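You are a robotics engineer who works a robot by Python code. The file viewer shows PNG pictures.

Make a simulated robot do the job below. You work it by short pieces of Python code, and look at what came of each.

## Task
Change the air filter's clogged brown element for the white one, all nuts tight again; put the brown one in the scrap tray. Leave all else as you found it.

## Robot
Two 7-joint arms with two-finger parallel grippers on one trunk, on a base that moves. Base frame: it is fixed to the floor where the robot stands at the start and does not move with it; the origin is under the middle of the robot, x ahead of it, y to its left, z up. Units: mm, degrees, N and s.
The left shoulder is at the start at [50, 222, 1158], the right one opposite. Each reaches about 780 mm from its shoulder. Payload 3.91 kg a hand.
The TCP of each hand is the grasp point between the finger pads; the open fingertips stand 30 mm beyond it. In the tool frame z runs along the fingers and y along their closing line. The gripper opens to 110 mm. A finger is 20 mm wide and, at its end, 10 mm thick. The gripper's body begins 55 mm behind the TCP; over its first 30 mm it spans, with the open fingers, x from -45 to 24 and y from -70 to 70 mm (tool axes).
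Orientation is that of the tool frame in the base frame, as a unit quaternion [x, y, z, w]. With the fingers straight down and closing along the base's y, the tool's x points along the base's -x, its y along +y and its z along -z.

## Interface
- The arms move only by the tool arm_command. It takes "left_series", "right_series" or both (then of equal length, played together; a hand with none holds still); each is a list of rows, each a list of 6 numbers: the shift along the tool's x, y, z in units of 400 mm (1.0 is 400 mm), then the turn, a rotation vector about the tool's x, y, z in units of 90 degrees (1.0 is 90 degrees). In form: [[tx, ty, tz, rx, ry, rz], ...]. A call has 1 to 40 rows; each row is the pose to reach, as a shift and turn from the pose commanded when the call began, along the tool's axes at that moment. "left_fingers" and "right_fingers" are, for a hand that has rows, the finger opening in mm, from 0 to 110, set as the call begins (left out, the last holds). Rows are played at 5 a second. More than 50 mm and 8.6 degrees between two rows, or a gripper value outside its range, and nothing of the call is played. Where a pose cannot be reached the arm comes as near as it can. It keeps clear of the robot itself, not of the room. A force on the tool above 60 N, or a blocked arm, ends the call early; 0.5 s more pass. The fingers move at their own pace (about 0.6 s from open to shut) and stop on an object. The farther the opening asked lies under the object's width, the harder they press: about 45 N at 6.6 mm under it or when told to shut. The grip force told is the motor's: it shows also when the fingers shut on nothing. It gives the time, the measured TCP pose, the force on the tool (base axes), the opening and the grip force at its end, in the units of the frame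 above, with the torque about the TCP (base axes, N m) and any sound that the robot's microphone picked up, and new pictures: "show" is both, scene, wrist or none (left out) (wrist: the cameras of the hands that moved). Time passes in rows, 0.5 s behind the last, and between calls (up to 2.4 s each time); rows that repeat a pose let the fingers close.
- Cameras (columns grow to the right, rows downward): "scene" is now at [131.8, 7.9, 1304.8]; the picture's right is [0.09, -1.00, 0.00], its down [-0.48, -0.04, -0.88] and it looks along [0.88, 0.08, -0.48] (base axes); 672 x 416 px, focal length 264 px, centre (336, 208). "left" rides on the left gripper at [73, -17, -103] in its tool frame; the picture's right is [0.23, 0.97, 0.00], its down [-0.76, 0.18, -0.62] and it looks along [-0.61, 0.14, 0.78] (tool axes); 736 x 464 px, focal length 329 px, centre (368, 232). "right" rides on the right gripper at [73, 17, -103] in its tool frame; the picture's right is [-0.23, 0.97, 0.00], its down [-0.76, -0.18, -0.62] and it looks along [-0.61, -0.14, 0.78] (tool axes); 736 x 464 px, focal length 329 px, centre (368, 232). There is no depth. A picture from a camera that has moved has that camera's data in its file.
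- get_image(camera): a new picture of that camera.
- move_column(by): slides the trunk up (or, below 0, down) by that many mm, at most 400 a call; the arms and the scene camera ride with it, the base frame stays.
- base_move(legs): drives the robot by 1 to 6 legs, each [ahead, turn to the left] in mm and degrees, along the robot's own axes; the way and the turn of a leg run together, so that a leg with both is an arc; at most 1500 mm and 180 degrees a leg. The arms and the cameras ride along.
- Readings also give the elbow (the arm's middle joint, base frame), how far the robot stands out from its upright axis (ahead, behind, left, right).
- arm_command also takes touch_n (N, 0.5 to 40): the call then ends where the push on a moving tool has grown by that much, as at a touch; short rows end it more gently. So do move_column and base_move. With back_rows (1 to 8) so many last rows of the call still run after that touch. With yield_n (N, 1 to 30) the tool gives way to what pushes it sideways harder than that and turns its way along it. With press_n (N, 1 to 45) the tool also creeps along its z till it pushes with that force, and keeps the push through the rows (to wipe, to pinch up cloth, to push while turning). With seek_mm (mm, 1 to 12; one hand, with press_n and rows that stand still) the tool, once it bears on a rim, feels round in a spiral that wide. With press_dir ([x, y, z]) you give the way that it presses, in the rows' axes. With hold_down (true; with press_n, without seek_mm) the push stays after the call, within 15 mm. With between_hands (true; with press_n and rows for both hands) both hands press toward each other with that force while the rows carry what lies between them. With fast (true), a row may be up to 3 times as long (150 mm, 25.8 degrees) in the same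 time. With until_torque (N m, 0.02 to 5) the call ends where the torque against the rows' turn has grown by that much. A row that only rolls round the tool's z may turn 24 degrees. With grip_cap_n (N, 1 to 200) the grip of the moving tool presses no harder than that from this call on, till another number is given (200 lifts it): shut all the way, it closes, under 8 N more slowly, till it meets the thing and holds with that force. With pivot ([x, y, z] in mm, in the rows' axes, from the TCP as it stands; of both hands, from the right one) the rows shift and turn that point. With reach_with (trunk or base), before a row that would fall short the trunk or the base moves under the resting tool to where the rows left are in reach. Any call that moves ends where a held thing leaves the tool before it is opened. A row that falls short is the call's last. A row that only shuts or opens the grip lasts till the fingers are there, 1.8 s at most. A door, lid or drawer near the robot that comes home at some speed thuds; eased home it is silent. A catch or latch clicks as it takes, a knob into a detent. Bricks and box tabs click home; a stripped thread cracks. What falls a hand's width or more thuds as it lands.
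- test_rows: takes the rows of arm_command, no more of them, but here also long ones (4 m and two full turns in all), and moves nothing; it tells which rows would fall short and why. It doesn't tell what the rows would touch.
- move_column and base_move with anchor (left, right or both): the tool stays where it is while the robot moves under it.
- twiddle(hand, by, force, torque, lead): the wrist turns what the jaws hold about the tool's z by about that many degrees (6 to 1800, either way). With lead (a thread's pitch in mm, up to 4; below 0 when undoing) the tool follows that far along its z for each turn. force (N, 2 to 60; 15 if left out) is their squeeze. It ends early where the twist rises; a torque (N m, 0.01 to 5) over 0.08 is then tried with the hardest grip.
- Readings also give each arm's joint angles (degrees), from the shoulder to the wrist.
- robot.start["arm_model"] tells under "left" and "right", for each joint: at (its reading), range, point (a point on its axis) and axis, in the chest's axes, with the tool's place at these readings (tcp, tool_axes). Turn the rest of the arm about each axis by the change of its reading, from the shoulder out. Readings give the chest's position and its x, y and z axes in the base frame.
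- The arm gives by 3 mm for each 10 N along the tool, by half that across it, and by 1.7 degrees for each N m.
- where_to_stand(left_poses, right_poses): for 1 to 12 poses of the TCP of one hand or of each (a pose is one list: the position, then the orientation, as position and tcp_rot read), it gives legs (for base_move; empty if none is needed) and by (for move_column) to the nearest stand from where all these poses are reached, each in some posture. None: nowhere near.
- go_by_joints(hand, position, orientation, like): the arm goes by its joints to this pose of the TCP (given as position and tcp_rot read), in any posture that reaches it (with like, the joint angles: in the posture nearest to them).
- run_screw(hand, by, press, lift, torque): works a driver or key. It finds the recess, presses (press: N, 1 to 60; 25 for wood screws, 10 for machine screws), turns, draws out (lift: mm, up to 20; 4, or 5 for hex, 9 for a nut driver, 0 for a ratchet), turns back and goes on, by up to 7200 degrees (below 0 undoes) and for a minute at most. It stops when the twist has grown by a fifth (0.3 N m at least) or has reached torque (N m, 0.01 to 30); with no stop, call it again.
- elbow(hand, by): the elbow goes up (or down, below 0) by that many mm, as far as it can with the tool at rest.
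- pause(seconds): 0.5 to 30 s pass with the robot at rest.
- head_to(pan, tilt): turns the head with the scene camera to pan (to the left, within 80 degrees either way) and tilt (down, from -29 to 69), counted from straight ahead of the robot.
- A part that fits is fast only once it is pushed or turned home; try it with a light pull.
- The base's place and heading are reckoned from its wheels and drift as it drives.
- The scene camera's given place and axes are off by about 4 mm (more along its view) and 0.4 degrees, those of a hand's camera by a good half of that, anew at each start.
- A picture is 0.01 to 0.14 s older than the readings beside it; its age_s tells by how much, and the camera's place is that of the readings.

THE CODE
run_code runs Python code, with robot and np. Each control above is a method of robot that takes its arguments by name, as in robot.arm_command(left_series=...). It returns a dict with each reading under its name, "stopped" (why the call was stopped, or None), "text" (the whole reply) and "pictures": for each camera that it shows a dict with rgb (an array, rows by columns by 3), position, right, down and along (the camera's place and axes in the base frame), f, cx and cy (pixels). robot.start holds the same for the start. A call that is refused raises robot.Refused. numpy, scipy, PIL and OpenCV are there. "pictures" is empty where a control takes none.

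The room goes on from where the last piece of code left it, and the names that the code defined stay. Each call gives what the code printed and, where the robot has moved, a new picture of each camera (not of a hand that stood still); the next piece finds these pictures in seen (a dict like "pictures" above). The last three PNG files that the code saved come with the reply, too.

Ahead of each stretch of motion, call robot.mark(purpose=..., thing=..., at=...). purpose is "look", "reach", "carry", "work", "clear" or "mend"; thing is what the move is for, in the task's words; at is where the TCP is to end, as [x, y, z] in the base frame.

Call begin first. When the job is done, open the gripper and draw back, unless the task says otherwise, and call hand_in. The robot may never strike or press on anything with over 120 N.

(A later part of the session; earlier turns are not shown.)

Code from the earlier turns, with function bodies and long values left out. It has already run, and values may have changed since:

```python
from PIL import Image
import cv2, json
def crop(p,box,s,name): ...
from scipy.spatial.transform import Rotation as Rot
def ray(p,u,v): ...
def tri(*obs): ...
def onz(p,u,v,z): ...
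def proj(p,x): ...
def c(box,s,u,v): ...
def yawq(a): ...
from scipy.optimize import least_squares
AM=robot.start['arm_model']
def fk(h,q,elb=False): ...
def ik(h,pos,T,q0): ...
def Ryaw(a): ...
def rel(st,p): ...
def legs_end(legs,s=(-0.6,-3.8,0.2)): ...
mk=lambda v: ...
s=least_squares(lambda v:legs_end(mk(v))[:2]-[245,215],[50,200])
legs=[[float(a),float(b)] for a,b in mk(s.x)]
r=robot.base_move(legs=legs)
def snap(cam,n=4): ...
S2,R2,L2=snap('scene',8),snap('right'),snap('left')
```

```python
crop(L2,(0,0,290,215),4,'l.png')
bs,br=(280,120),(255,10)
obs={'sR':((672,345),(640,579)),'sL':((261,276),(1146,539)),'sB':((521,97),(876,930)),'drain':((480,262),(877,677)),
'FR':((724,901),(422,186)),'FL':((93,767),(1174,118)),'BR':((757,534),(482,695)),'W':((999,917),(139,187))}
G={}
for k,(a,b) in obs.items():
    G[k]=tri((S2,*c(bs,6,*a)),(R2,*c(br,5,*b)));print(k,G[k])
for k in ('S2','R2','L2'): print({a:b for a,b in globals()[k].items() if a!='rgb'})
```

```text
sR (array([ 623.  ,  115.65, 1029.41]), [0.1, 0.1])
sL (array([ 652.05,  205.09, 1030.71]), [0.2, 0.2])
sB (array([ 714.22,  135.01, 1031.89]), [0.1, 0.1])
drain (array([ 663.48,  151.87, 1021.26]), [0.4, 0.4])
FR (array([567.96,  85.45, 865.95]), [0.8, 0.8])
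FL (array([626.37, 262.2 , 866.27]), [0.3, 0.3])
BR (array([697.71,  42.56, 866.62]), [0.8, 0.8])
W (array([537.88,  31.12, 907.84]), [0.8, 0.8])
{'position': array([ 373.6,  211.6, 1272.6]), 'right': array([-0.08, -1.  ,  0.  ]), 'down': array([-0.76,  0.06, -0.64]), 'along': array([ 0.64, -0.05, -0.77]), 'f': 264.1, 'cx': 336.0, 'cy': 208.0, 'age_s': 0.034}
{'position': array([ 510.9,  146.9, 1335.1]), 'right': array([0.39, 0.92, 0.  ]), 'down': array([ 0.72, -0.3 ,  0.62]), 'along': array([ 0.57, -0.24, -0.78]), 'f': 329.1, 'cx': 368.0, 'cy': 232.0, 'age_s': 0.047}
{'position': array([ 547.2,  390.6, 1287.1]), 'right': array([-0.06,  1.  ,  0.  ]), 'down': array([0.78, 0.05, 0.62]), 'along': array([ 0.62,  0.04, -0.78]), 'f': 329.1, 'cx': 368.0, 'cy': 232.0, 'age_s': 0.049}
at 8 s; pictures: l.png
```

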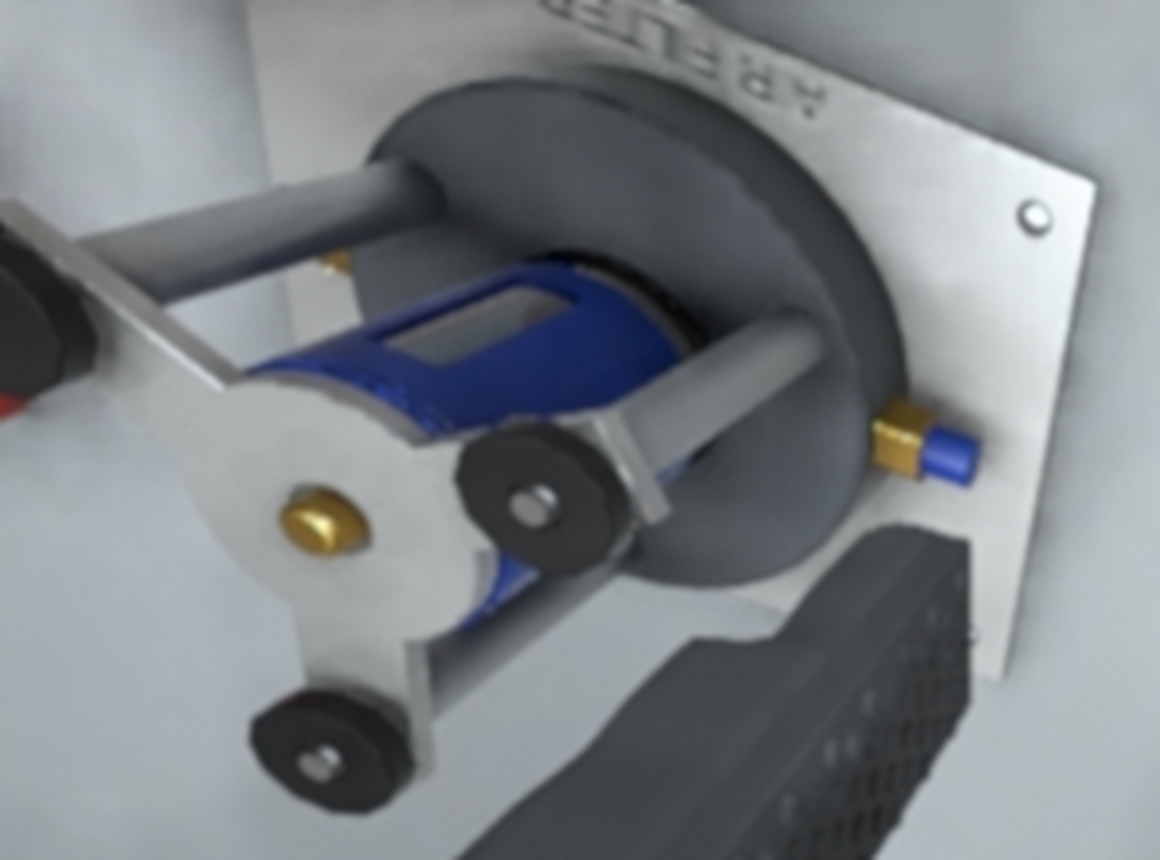

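```python
last=r
def pose(r=None):
    r=r or last
    return np.array(r['right_position'],float),Rot.from_quat(r['right_tcp_rot'])
def yaw_of(Rr):
    M=Rr.as_matrix();return np.degrees(np.arctan2(-M[1,0],-M[0,0]))
def tilt_of(Rr):
    return Rr.as_matrix()[:2,2]*57.3
def RY(a): return Rot.from_quat(yawq(a))
def plan(wps,rot=None,vmax=42,rad=40,vend=8,acc=12,rspan=(0,1),start=None):
    p0,R0=start or pose()
    pts=[p0]+[np.array(w,float) for w in wps]
    path=[pts[0]]
    for i in range(1,len(pts)-1):
        a,b,c_=pts[i-1],pts[i],pts[i+1]
        la,lc=np.linalg.norm(a-b),np.linalg.norm(c_-b)
        rr=rad[i-1] if isinstance(rad,(list,tuple)) else rad
        ra,rc=min(rr,la*(0.5 if i>1 else 1)),min(rr,lc*(0.5 if i<len(pts)-2 else 1))
        A=b+(a-b)/max(la,1e-9)*ra;C=b+(c_-b)/max(lc,1e-9)*rc
        for t in np.linspace(0,1,16): path.append((1-t)**2*A+2*t*(1-t)*b+t*t*C)
    path.append(pts[-1]);path=np.array(path)
    s=np.r_[0,np.cumsum(np.linalg.norm(np.diff(path,axis=0),axis=1))];L=s[-1]
    R1=R0 if rot is None else (RY(rot) if np.isscalar(rot) else rot)
    rv=(R0.inv()*R1).as_rotvec();ang=np.degrees(np.linalg.norm(rv))
    vm=vmax
    if ang>1e-3 and L>1e-6: vm=min(vmax,7.5*L*(rspan[1]-rspan[0])/ang)
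    if L<1e-6: ss=np.linspace(0,1,max(1,int(np.ceil(ang/7.5)))+1)[1:];fr=ss;ss=ss*0
    else:
        ss=[];x=0
        while x<L-1e-6:
            v=min(vm,np.sqrt(vend**2+2*acc*x),np.sqrt((vend/2)**2+1.2*acc*(L-x)));x+=v;ss.append(x)
        ss=np.array(ss)*L/ss[-1];fr=np.clip((ss/L-rspan[0])/(rspan[1]-rspan[0]),0,1)
    rows=[]
    for x,f in zip(ss,fr):
        p=np.array([np.interp(x,s,path[:,k]) for k in range(3)])
        rows.append([float(v) for v in np.r_[R0.inv().apply(p-p0)/400,np.degrees(rv*f)/90]])
    return rows
LOG=[]
def show(r):
    p,Rr=pose(r)
    print('t',r['time'],'pos',p,'yaw %.1f'%yaw_of(Rr),'tilt',tilt_of(Rr),'F',r['right_wrist_force'],'T',r['right_torque'],'w',r['right_grip_width'],'g',r['right_grasp_force'],'q',r['right_joint angles'],'stop',r['stopped'])
    std=('time','left_','right_','trunk travel','robot x','stands out','chest','head pan')
    for l in r['text'].split('\n'):
        if not l.startswith(std): print('   >',l)
def do(r):
    global last
    last=r;LOG.append({k:v for k,v in r.items() if k!='pictures'});show(r);return r
def move(wps,rot=None,fingers=None,hold=0,pk={},**kw):
    rows=plan(wps,rot,**pk);rows+= [rows[-1]]*hold
    if fingers is not None: kw['right_fingers']=fingers
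    return do(robot.arm_command(right_series=rows,**kw))
def grip(w,n=1,**kw):
    return do(robot.arm_command(right_series=[[0.]*6]*n,right_fingers=w,**kw))
def mark(p,t,at): robot.mark(purpose=p,thing=t,at=[float(x) for x in at])
Y0=-18.0
tg=[623,115.6,1105]
rows=plan([[615,116,1170],tg],Y0);print(len(rows),robot.test_rows(right_series=rows)['text'])
mark('reach','front right nut',[623,115.6,1044])
move([[615,116,1170],tg],Y0,fingers=56)
R3=snap('right');S3=snap('scene')
crop(R3,(200,0,620,300),3,'r.png')
```

```text
7 every row is in reach
t 9.7 pos [ 622.6  114.8 1106.6] yaw -17.8 tilt [0.13 0.1 ] F [-0.1, 0.1, 0.3] T [0.03, -0.01, -0.01] w 55.6 g 0.0 q [112.3, 23.7, -89.4, 102.2, -68.1, 94.8, -92.4] stop None
   > right joints allow a turn about the tool's z of: [300.0, -80.0]
at 10 s; pictures: scene, right, r.png
```

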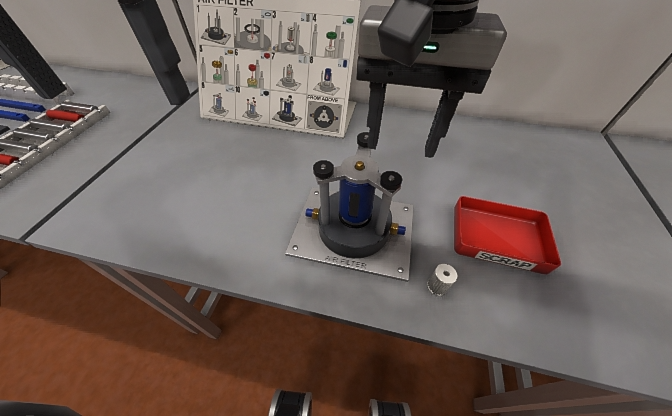

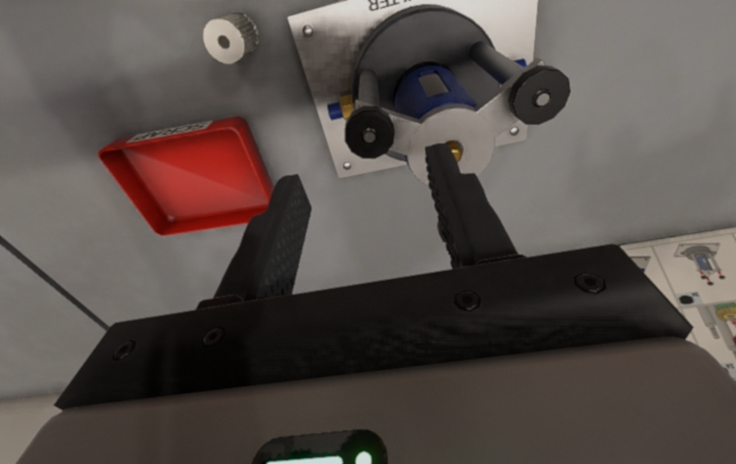

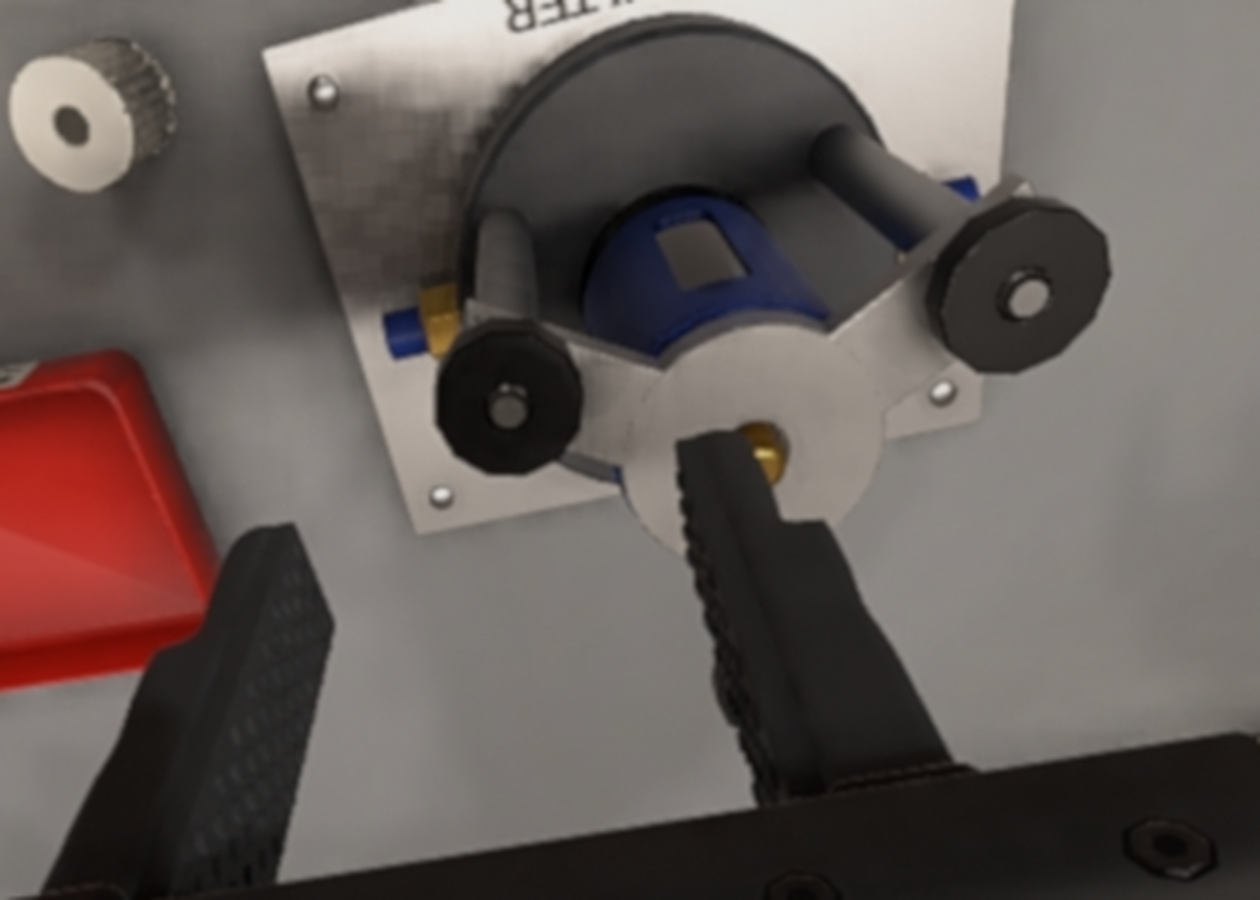

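```python
OBS=[]  # cam, picture, name, u, v, sigma
def add(cam,p,box,s,d,sg=0.4):
    q={k:v for k,v in p.items() if k!='rgb'}
    for k,(u,v) in d.items(): OBS.append((cam,q,k,box[0]+u/s,box[1]+v/s,sg))
add('scene',S2,(280,120),6,{k:a for k,(a,b) in obs.items()})
add('right',R2,(255,10),5,{k:b for k,(a,b) in obs.items()})
add('scene',S2,(280,120),6,{'cFR':(773,958),'cFL':(32,799),'cBR':(799,511)},0.6)
add('right',R2,(255,10),5,{'cFR':(357,128),'cFL':(1241,44),'cBR':(443,744),'BL':(1104,649)},0.5)
add('scene',S2,(280,120),6,{'BL':(219,438)},0.5)
add('left',L2,(0,0),4,{'sL':(531,507),'sB':(316,764),'FL':(1035,217),'cFL':(1098,185)},0.5)
add('right',R3,(200,0),3,{'sR':(508,409),'sL':(1029,297),'FR':(323,92),'BR':(441,496),'BL':(942,392),'W':(71,125),'cFR':(263,51),'cBR':(418,535)})
def corr(p,e):
    M=np.array([p['right'],p['down'],p['along']]).T
    M2=M@Rot.from_rotvec(np.radians(e[3:])).as_matrix()
    q=dict(p);q['position']=np.array(p['position'])+M@e[:3];q['right'],q['down'],q['along']=M2.T;return q
def toolpic(p,r):
    pp,Rr=pose(r);q={k:v for k,v in p.items() if k!='rgb'}
    q['position']=Rr.inv().apply(p['position']-pp)
    for k in('right','down','along'): q[k]=Rr.inv().apply(p[k])
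    return q
TP=toolpic(R3,last);print(TP)
for w in (55.6,110.2):
    print(w,[proj(TP,[x,s*w/2,30]).round(1) for s in(-1,1) for x in(10,-10)])
print(np.array([[293,523],[335,625],[677,441]])/3+[200,0])
CAL={k:np.zeros(6) for k in('scene','right','left')};PT={}
def BA(extra=None,verbose=True):
    names=sorted({o[2] for o in OBS if sum(x[2]==o[2] for x in OBS)>1});cams=['scene','right','left']
    x0=np.r_[np.zeros(18),np.ravel([tri(*[(o[1],o[3],o[4]) for o in OBS if o[2]==n])[0] for n in names])]
    sig=np.r_[[3,3,5,.3,.3,.3],[1.7,1.7,3,.17,.17,.17],[1.7,1.7,3,.17,.17,.17]]
    def f(x):
        E=dict(zip(cams,x[:18].reshape(3,6)));X=dict(zip(names,x[18:].reshape(-1,3)));res=list(x[:18]/sig)
        for cam,p,n,u,v,sg in OBS:
            if n in X: res+=list((proj(corr(p,E[cam]),X[n])-[u,v])/sg)
        for grp in (['sR','sL','sB'],['FR','FL','BR','BL'],['cFR','cFL','cBR']):
            z=np.array([X[g][2] for g in grp]);res+=list((z-z.mean())/0.3)
        if extra: res+=list(extra(E,X))
        return np.array(res)
    s=least_squares(f,x0);cov=np.linalg.inv(s.jac.T@s.jac);sd=np.sqrt(np.diag(cov))
    CAL.update(zip(cams,s.x[:18].reshape(3,6)));PT.update(zip(names,s.x[18:].reshape(-1,3)))
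    if verbose:
        print('rms',np.sqrt(np.mean(s.fun**2)),CAL)
        for i,n in enumerate(names): print(n,PT[n],sd[18+3*i:21+3*i])
BA()
for w in (55.6,110.2):
    print(w,[proj(corr(TP,CAL['right']),[x,s*w/2,30]).round(1) for s in(-1,1) for x in(10,-10)])
crop(R2,(190,110,550,260),3.5,'r.png')
```

```text
{'position': array([  73.58,   17.58, -102.58]), 'right': array([-0.23,  0.97,  0.  ]), 'down': array([-0.76, -0.18, -0.63]), 'along': array([-0.61, -0.14,  0.78]), 'f': 329.1, 'cx': 368.0, 'cy': 232.0, 'age_s': 0.036}
55.6 [array([302.5, 173. ]), array([316.8, 208.5]), array([425.5, 146.7]), array([430.7, 186.2])]
110.2 [array([246.8, 184.9]), array([264.9, 218.7]), array([491.1, 132.7]), array([491. , 174.4])]
[[297.67 174.33]
 [311.67 208.33]
 [425.67 147.  ]]
rms 0.3901301889044993 {'scene': array([-2.93, -0.85, -3.69, -0.3 ,  0.07, -0.01]), 'right': array([ 1.39,  0.55, -1.41,  0.04,  0.09,  0.09]), 'left': array([-1.5 , -1.79,  0.36,  0.1 , -0.08, -0.04])}
BL [761.18 222.31 859.12] [1.77 1.34 2.89]
BR [701.37  42.05 859.14] [1.59 1.56 2.88]
FL [628.69 266.56 859.11] [1.46 1.29 2.88]
FR [568.83  85.9  859.14] [1.31 1.41 2.87]
W [538.22  30.8  902.59] [1.3  1.54 2.64]
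cBR [712.11  23.67 857.14] [1.67 1.67 2.98]
cFL [619.8  285.14 857.12] [1.46 1.31 2.97]
cFR [551.11  76.35 857.16] [1.31 1.47 2.97]
drain [ 665.32  153.81 1019.08] [1.65 1.27 2.47]
sB [ 717.17  136.67 1029.14] [1.53 1.31 2.04]
sL [ 653.57  207.91 1029.03] [1.37 1.2  2.01]
sR [ 623.47  117.63 1028.98] [1.32 1.27 2.03]
55.6 [array([299.4, 172.6]), array([313.8, 207.9]), array([421. , 146.4]), array([426.5, 185.6])]
110.2 [array([244.3, 184.5]), array([262.4, 218.1]), array([485.7, 132.5]), array([486.1, 173.8])]
at 10 s; pictures: r.png
```

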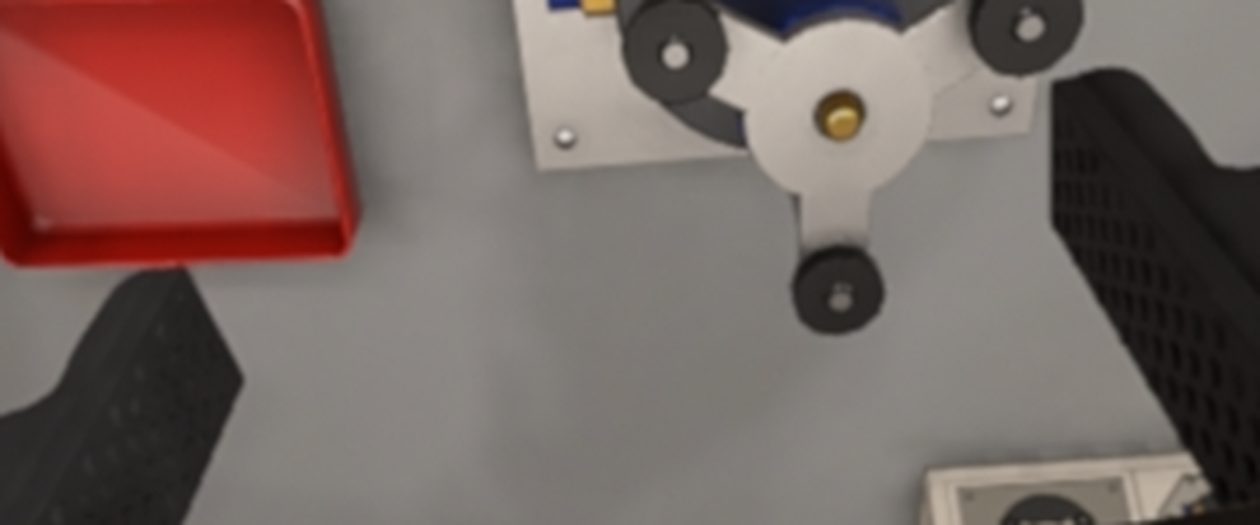

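```python
TPn=dict(TP);TPn['position']=np.array([73.3,17.0,-103.0])
r_=np.array([-0.227,0.974,0]);a_=np.array([-0.607,-0.141,0.782]);a_/=np.linalg.norm(a_);r_-=a_*(r_@a_);r_/=np.linalg.norm(r_)
TPn['right'],TPn['along'],TPn['down']=r_,a_,np.cross(a_,r_)
FO=[(55.6,-1,1,297.67,174.33),(55.6,-1,-1,311.67,208.33),(55.6,1,1,425.67,147.0),(110.2,-1,1,243.1,186.3),(110.2,-1,-1,260,218.6),(110.2,1,1,490.6,133.4),(110.2,1,-1,490.6,173.4)]
FG=np.zeros(3)
def fing(E,X):
    q=corr(TPn,E['right'])
    def g(v): return np.r_[np.ravel([(proj(q,[sx*(10+v[1]),sy*(w/2+v[0]),30+v[2]])-[u,vv])/0.6 for w,sy,sx,u,vv in FO]),v/[1.5,1,0.7]]
    g0=g(np.zeros(3));J=np.array([g(np.eye(3)[i])-g0 for i in range(3)]).T
    v=-np.linalg.lstsq(J,g0,rcond=None)[0];FG[:]=v
    return g(v)
BA(fing);print(FG,fing(CAL,PT))
def C(p,cam='right'): return corr(p,CAL[cam])
def draw(p,cam,curves,box,s,name,pts=()):
    q=C(p,cam)
    im=np.array(Image.fromarray(np.asarray(p['rgb']).clip(0,255).astype(np.uint8)).crop(box).resize((int((box[2]-box[0])*s),int((box[3]-box[1])*s)),Image.LANCZOS))
    im=(255*(im/255.)**0.7).astype(np.uint8)
    cols=[(0,255,0),(255,255,0),(0,255,255),(255,0,255),(255,128,0),(255,255,255)]
    for i,cv in enumerate(curves):
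        for x in cv:
            uv=(proj(q,x)-box[:2])*s;cv2.circle(im,(int(uv[0]),int(uv[1])),1,cols[i%6],-1)
    Image.fromarray(im).save(name)
def circ(c_,z,rad,n=36): return [np.array([c_[0]+rad*np.cos(t),c_[1]+rad*np.sin(t),z]) for t in np.linspace(0,2*np.pi,n,endpoint=False)]
CT=(PT['sR']+PT['sL']+PT['sB'])/3;print('centre',CT,[np.linalg.norm((PT[k]-CT)[:2]) for k in('sR','sL','sB')])
cs=[]
zt=PT['sR'][2]
for k in('sR','sL'): cs+=[circ(PT[k],zt,3.5,12),circ(PT[k],zt-3,15),circ(PT[k],zt-12,15)]
cs+=[circ(CT,zt-19,28)]
draw(R3,'right',cs,(330,40,590,200),5,'r.png')
draw(S2,'scene',cs,(300,125,420,205),10,'s.png')
draw(L2,'left',cs,(0,40,200,215),6,'l.png')
```

```text
rms 0.38982325691965886 {'scene': array([-2.62, -0.57, -3.73, -0.33,  0.05, -0.05]), 'right': array([ 1.07,  0.26, -1.23,  0.05,  0.12,  0.02]), 'left': array([-1.55, -2.15,  0.28,  0.13, -0.08, -0.04])}
BL [760.8  222.25 858.59] [1.35 0.66 2.44]
BR [701.2   41.83 858.6 ] [1.06 0.94 2.44]
FL [628.25 266.36 858.57] [0.84 0.71 2.43]
FR [568.55  85.55 858.6 ] [0.57 0.71 2.43]
W [538.    30.4  902.11] [0.54 0.92 2.21]
cBR [711.99  23.45 856.56] [1.16 1.08 2.53]
cFL [619.35 284.95 856.54] [0.85 0.79 2.52]
cFR [550.84  75.97 856.58] [0.56 0.79 2.52]
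drain [ 664.99  153.64 1018.74] [1.21 0.49 2.1 ]
sB [ 716.79  136.55 1028.85] [1.04 0.51 1.57]
sL [ 653.16  207.74 1028.72] [0.76 0.45 1.52]
sR [ 623.19  117.44 1028.67] [0.65 0.41 1.55]
[ 1.44 -0.37 -0.08] [ 0.27  0.26  0.11  0.23  0.05  0.17 -0.57 -0.04  0.38  0.09 -0.13 -0.3
 -0.14 -0.47  0.96 -0.37 -0.11]
centre [ 664.38  153.91 1028.75] [np.float64(55.016418025233875), np.float64(54.990651804303056), np.float64(55.2091916101741)]
at 10 s; pictures: r.png, s.png, l.png
```

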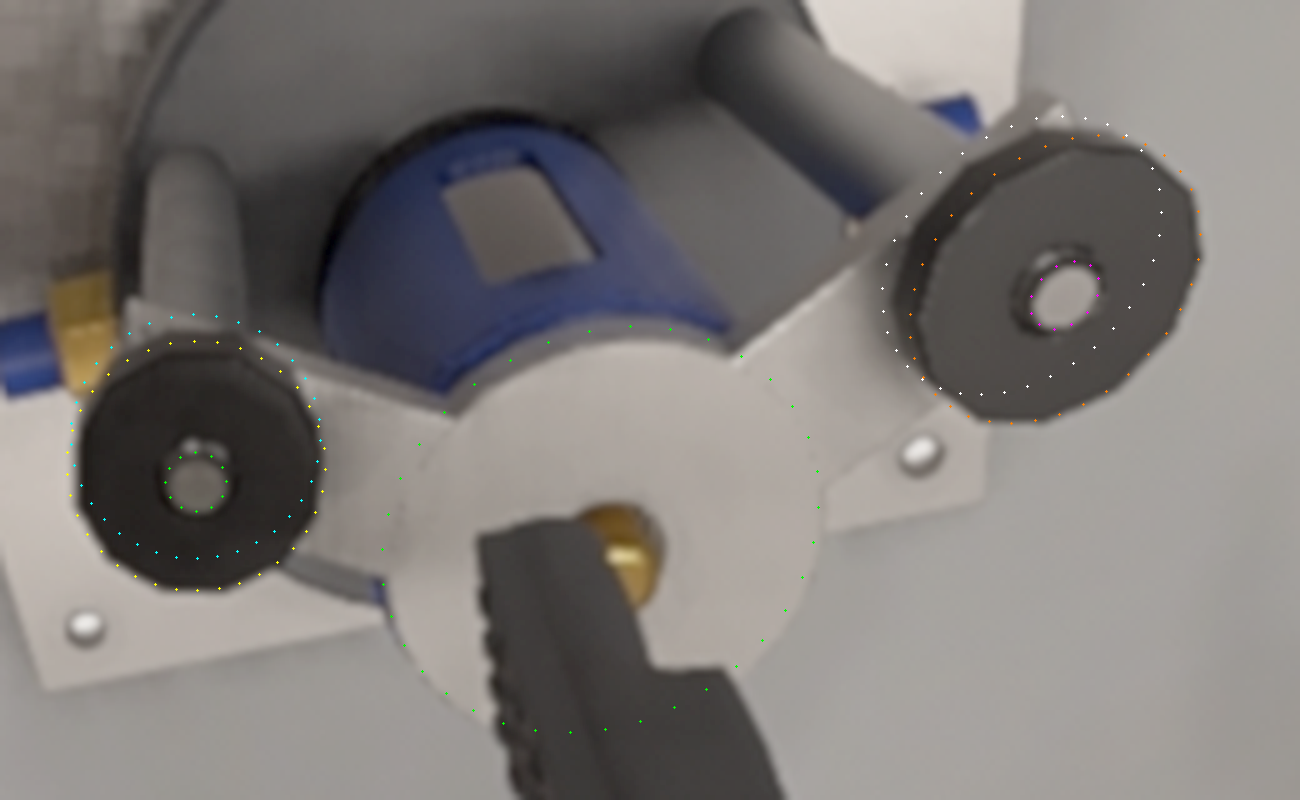

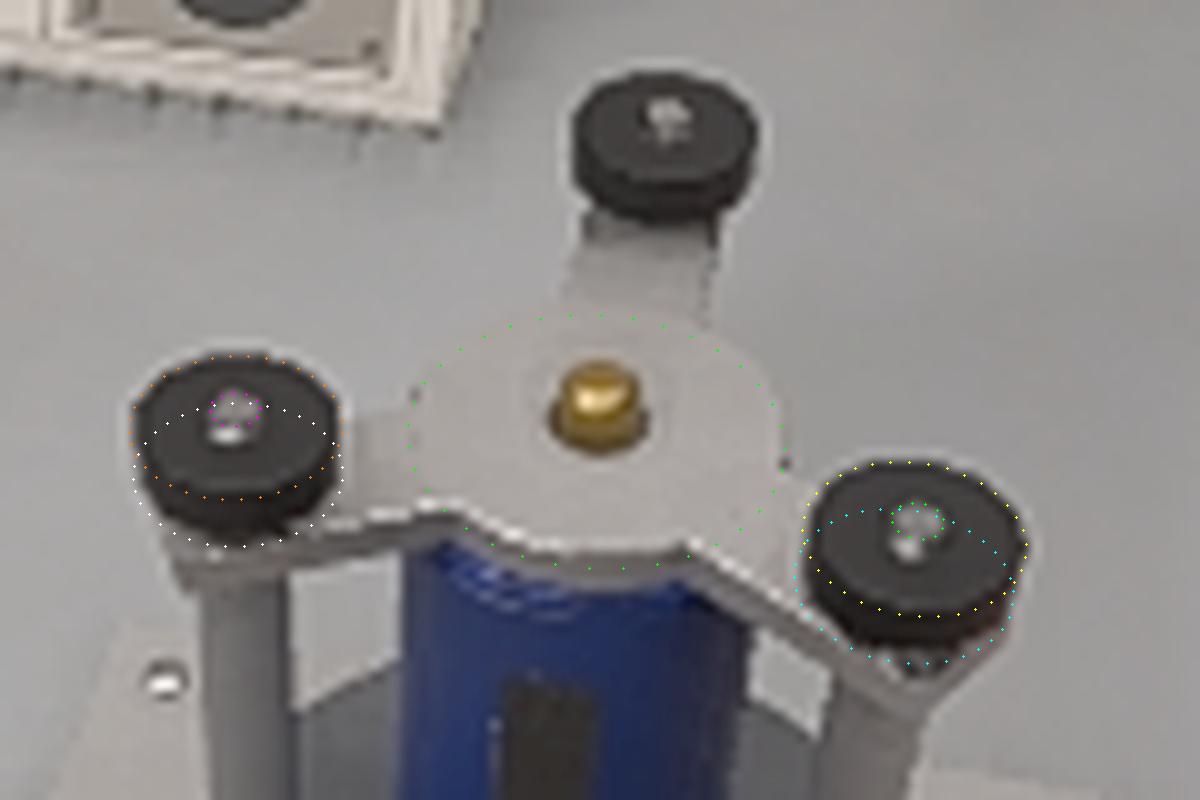

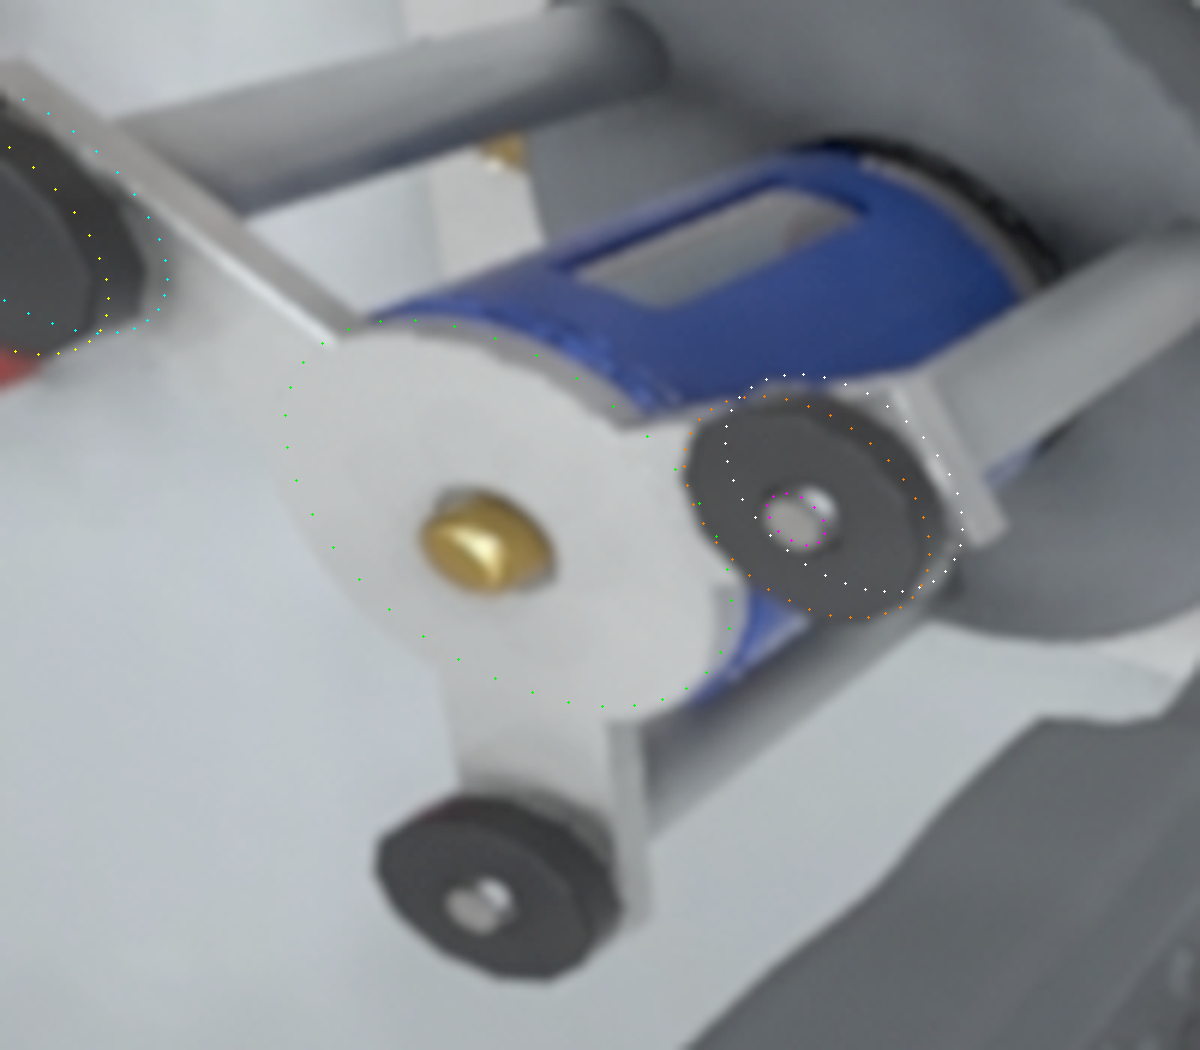

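```python
def campose(p):
    # TCP as given by the hand camera's place
    M=np.array([p['right'],p['down'],p['along']]).T;Mt=np.array([TPn['right'],TPn['down'],TPn['along']]).T
    Rr=Rot.from_matrix(M@Mt.T);return np.array(p['position'])-Rr.apply(TPn['position']),Rr
mark('reach','front right nut',[623.2,117.4,1047])
move([[623.2,117.4,1047]],Y0,fingers=44,pk=dict(vmax=25,acc=8))
R4=snap('right');print(campose(R4)[0],yaw_of(campose(R4)[1]))
k='sR'
draw(R4,'right',[circ(PT[k],zt,3.3,12),circ(PT[k],zt-2.5,14.3),circ(PT['sL'],zt,3.3,12)],(270,100,660,290),3.4,'r.png')
S4=snap('scene');crop(S4,(340,110,440,210),9,'s.png')
```

```text
t 11.2 pos [ 622.7  118.1 1047.1] yaw -17.8 tilt [0.02 0.11] F [0.1, 0.7, 0.5] T [0.02, -0.01, 0.01] w 43.6 g 0.0 q [106.3, 24.0, -93.2, 106.4, -74.9, 89.1, -90.1] stop None
   > right joints allow a turn about the tool's z of: [300.0, -80.0]
[ 623.08  117.87 1046.12] -17.852102155042008
at 11 s; pictures: scene, right, r.png, s.png
```

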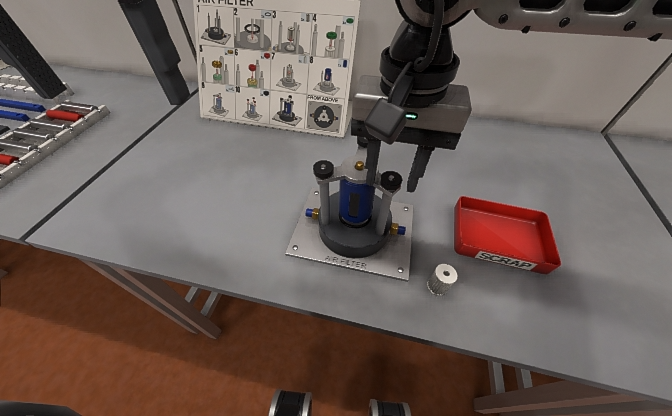

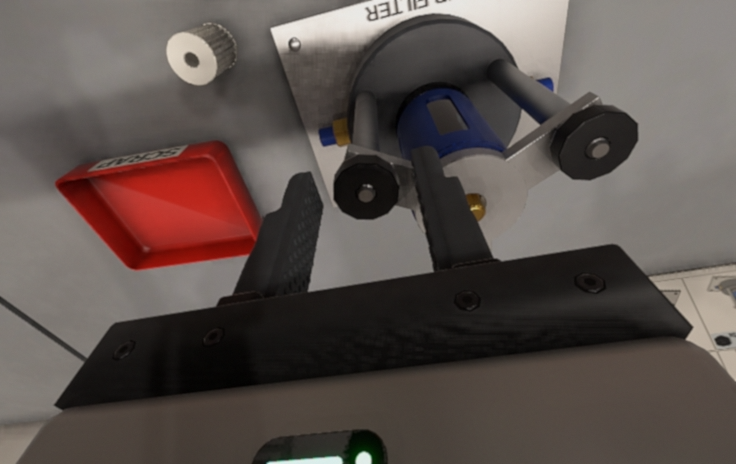

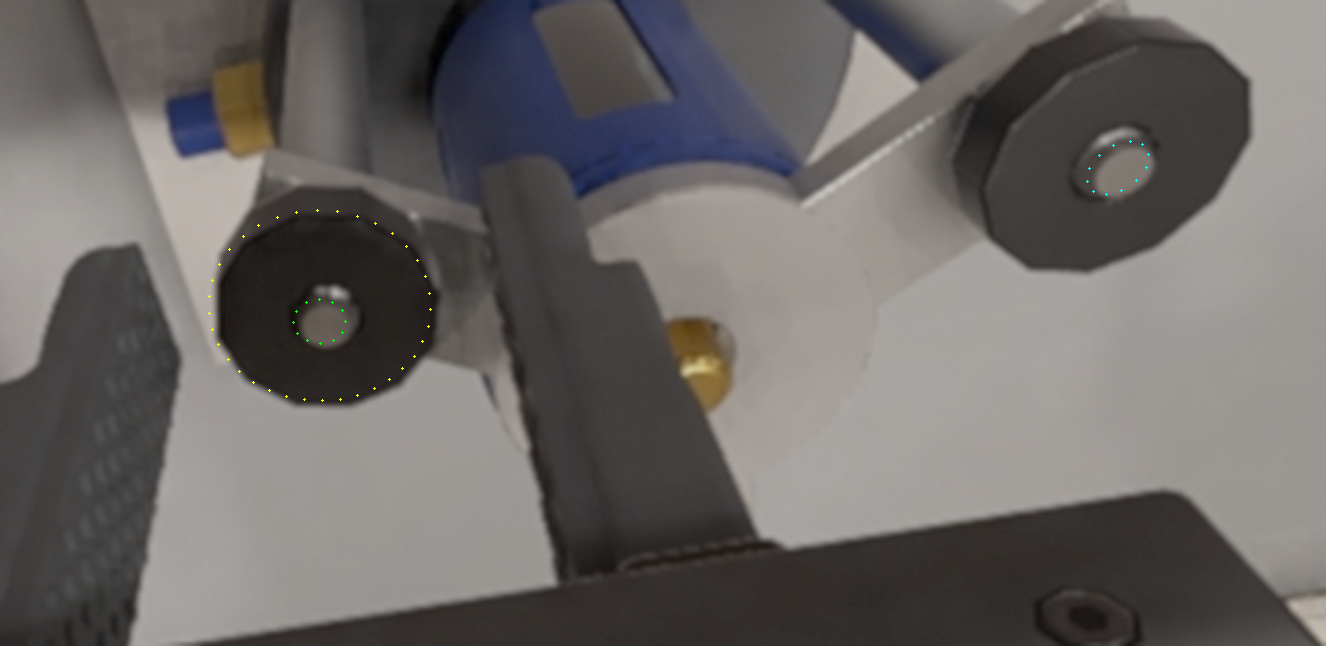

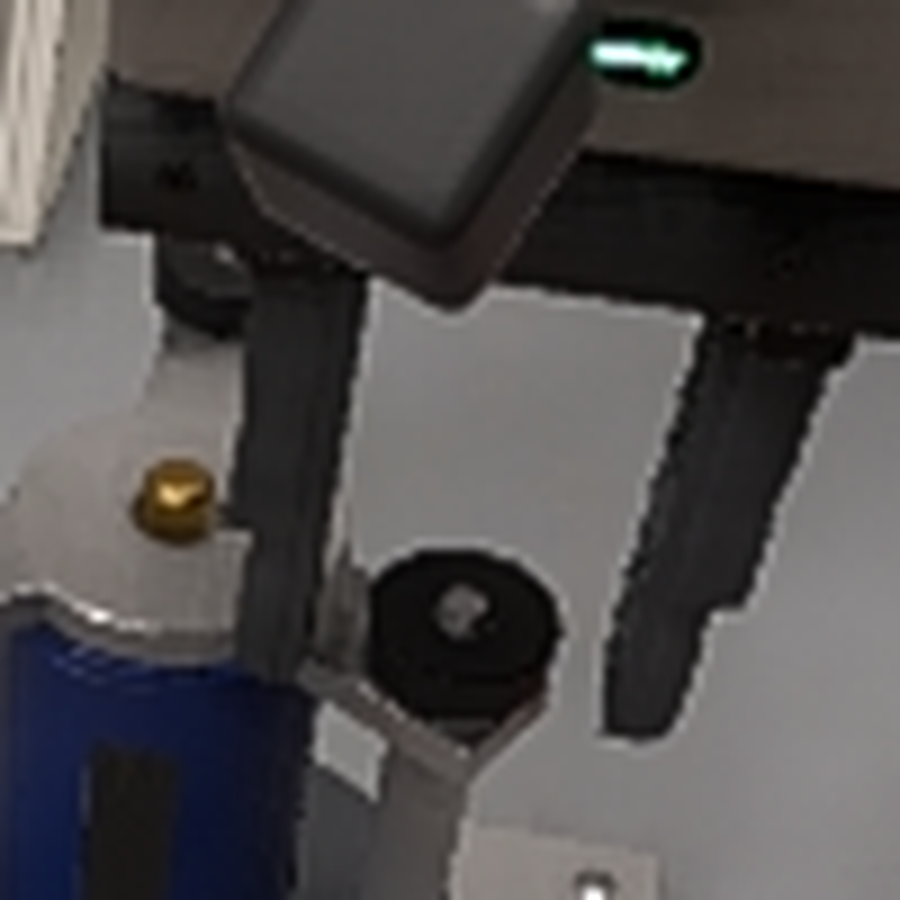

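```python
TC=corr(TPn,CAL['right'])
def tool_on(u,v,z): return onz(TC,u,v,z)
print(tool_on(270+324/3.4,100+325/3.4,18.0))
mark('work','front right nut',[623.2,117.4,1048])
r=do(robot.twiddle(hand='right',by=-360,lead=-1.25,force=25,torque=1.5))
R5=snap('right');crop(R5,(290,120,450,260),7,'r.png')
S5=snap('scene');crop(S5,(340,110,440,210),9,'s.png')
```

```text
[-1.09 -0.07 18.  ]
t 41.7 pos [ 625.2  116.9 1047.7] yaw -17.9 tilt [-0.39 -0.29] F [0.1, 0.7, 1.1] T [0.02, -0.01, 0.01] w 45.2 g 0.1 q [96.1, 23.2, -81.8, 105.3, -81.4, 99.0, -88.7] stop None
   > fingers rolled: -360.0
   > strokes: 3
at 42 s; pictures: scene, r.png, s.png
```

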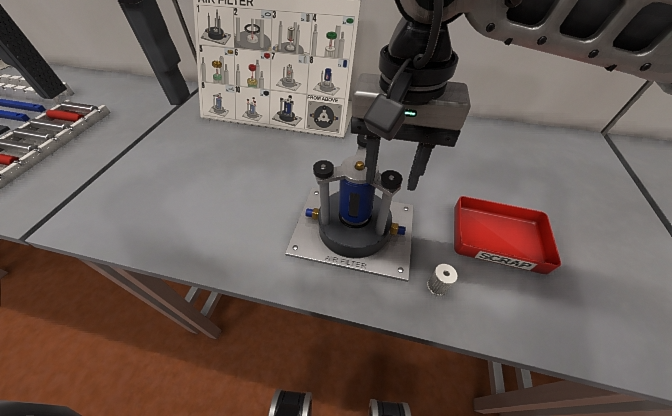

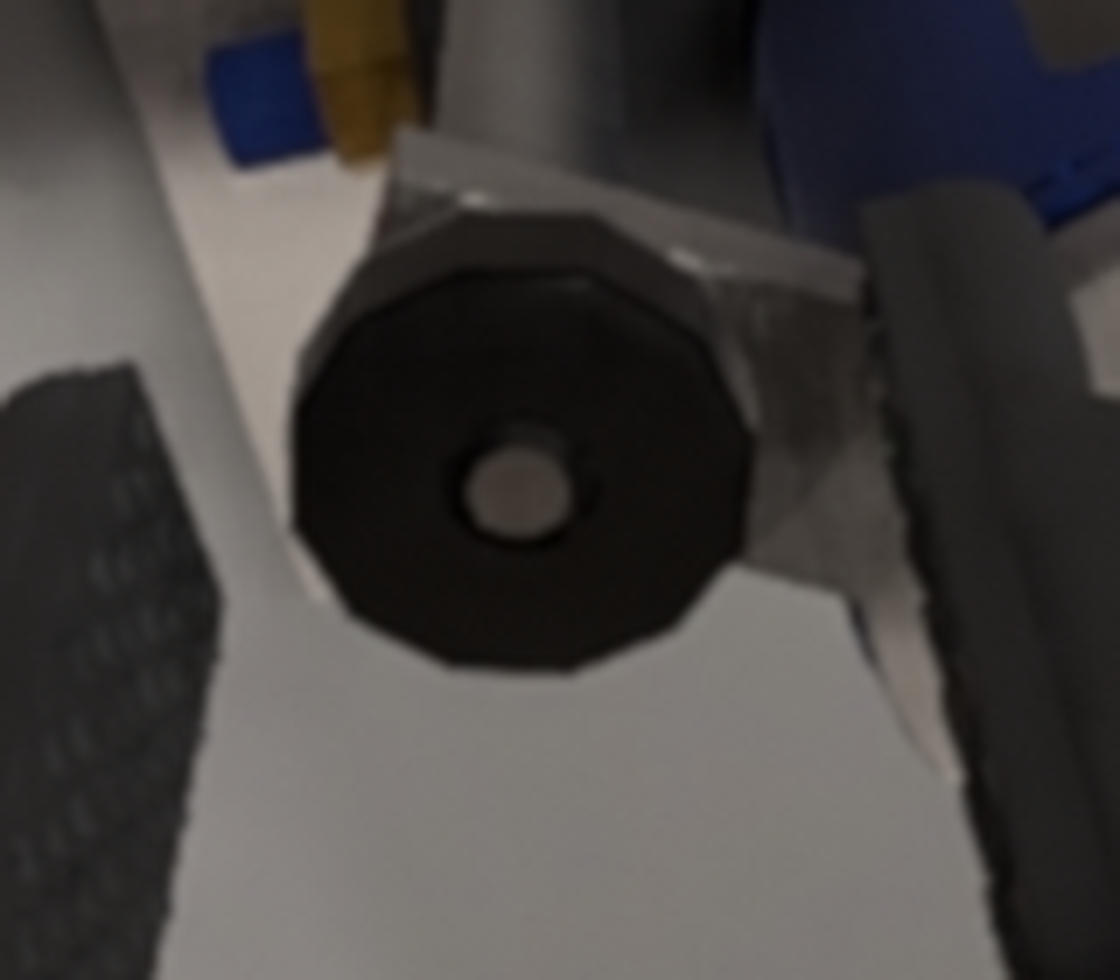

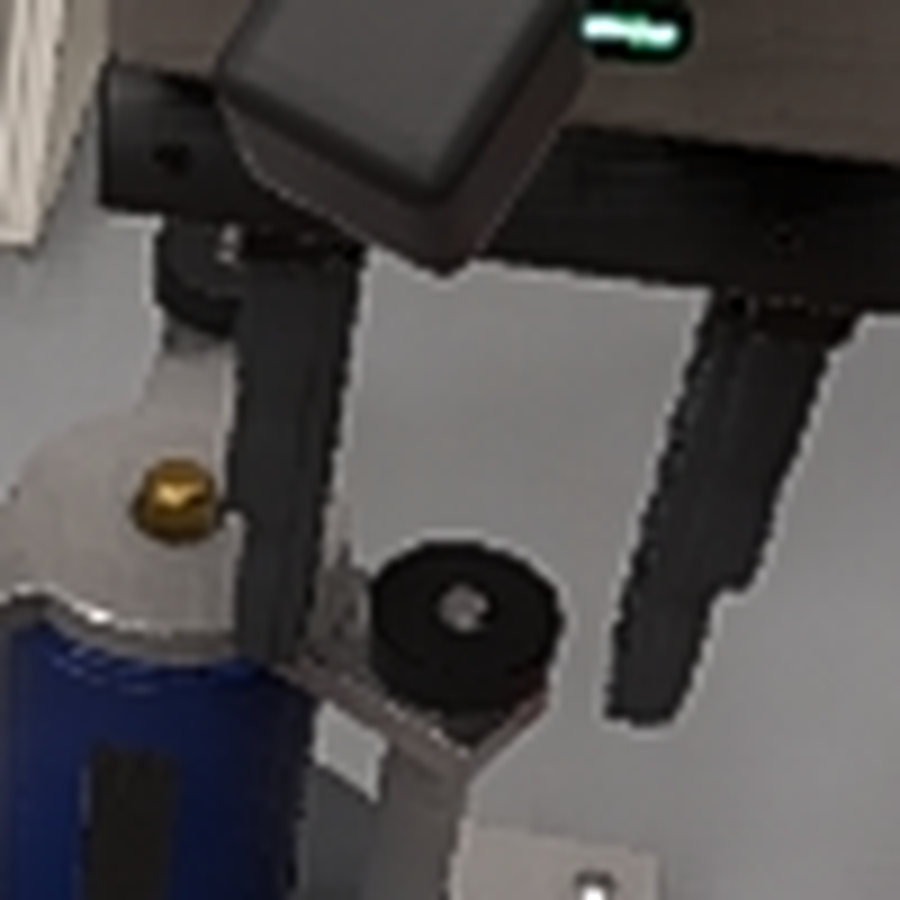

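```python
from scipy.ndimage import map_coordinates
def gray(p): return np.asarray(p['rgb'],float).mean(2)
def samp(p,uv): uv=np.array(uv);return map_coordinates(gray(p),[uv[:,1]-.5,uv[:,0]-.5],order=1)
def topedge(p,u0,u1,v0,v1):
    g=gray(p)[v0:v1,u0:u1];return v0+((g-g[-1])/(g[0]-g[-1])).sum(0)
a,b=topedge(S4,387,396,167,174),topedge(S5,387,396,167,174)
print(a-b,(a-b).mean())
q=C(S4,'scene');x=PT['sR']+[14,-5,-2.5];print(proj(q,x)-proj(q,x+[0,0,1]))
for p in (S4,S5): print(p['position'],p['along'])
print(campose(R5)[0],tool_on(290+518/7,120+492/7,19.0))
```

```text
[0.88 0.89 0.84 0.8  0.82 0.86 0.87 0.47 0.95] 0.8186664942076681
[-0.12  0.54]
[ 373.4  211.3 1272.6] [ 0.64 -0.05 -0.77]
[ 373.4  211.3 1272.6] [ 0.64 -0.05 -0.77]
[ 624.79  116.38 1046.89] [ 1.06 -0.14 19.  ]
at 42 s; pictures: none, as the robot has not moved
```

```python
mark('work','front right nut',[624,117,1055])
r=do(robot.twiddle(hand='right',by=-1800,lead=-1.5,force=20,torque=0.6))
R5=snap('right');crop(R5,(290,120,450,260),7,'r.png')
S5=snap('scene');crop(S5,(340,110,440,210),9,'s.png')
```

```text
t 114.0 pos [ 624.3  119.4 1051.7] yaw 42.8 tilt [ 0.61 -0.62] F [-0.3, 0.4, 0.5] T [-0.02, 0.01, 0.01] w 45.2 g 0.1 q [95.3, 22.9, -79.5, 105.8, -82.5, 101.1, -148.5] stop None
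   > fingers rolled: -960.0
   > strokes: 6
at 114 s; pictures: scene, right, r.png, s.png
```

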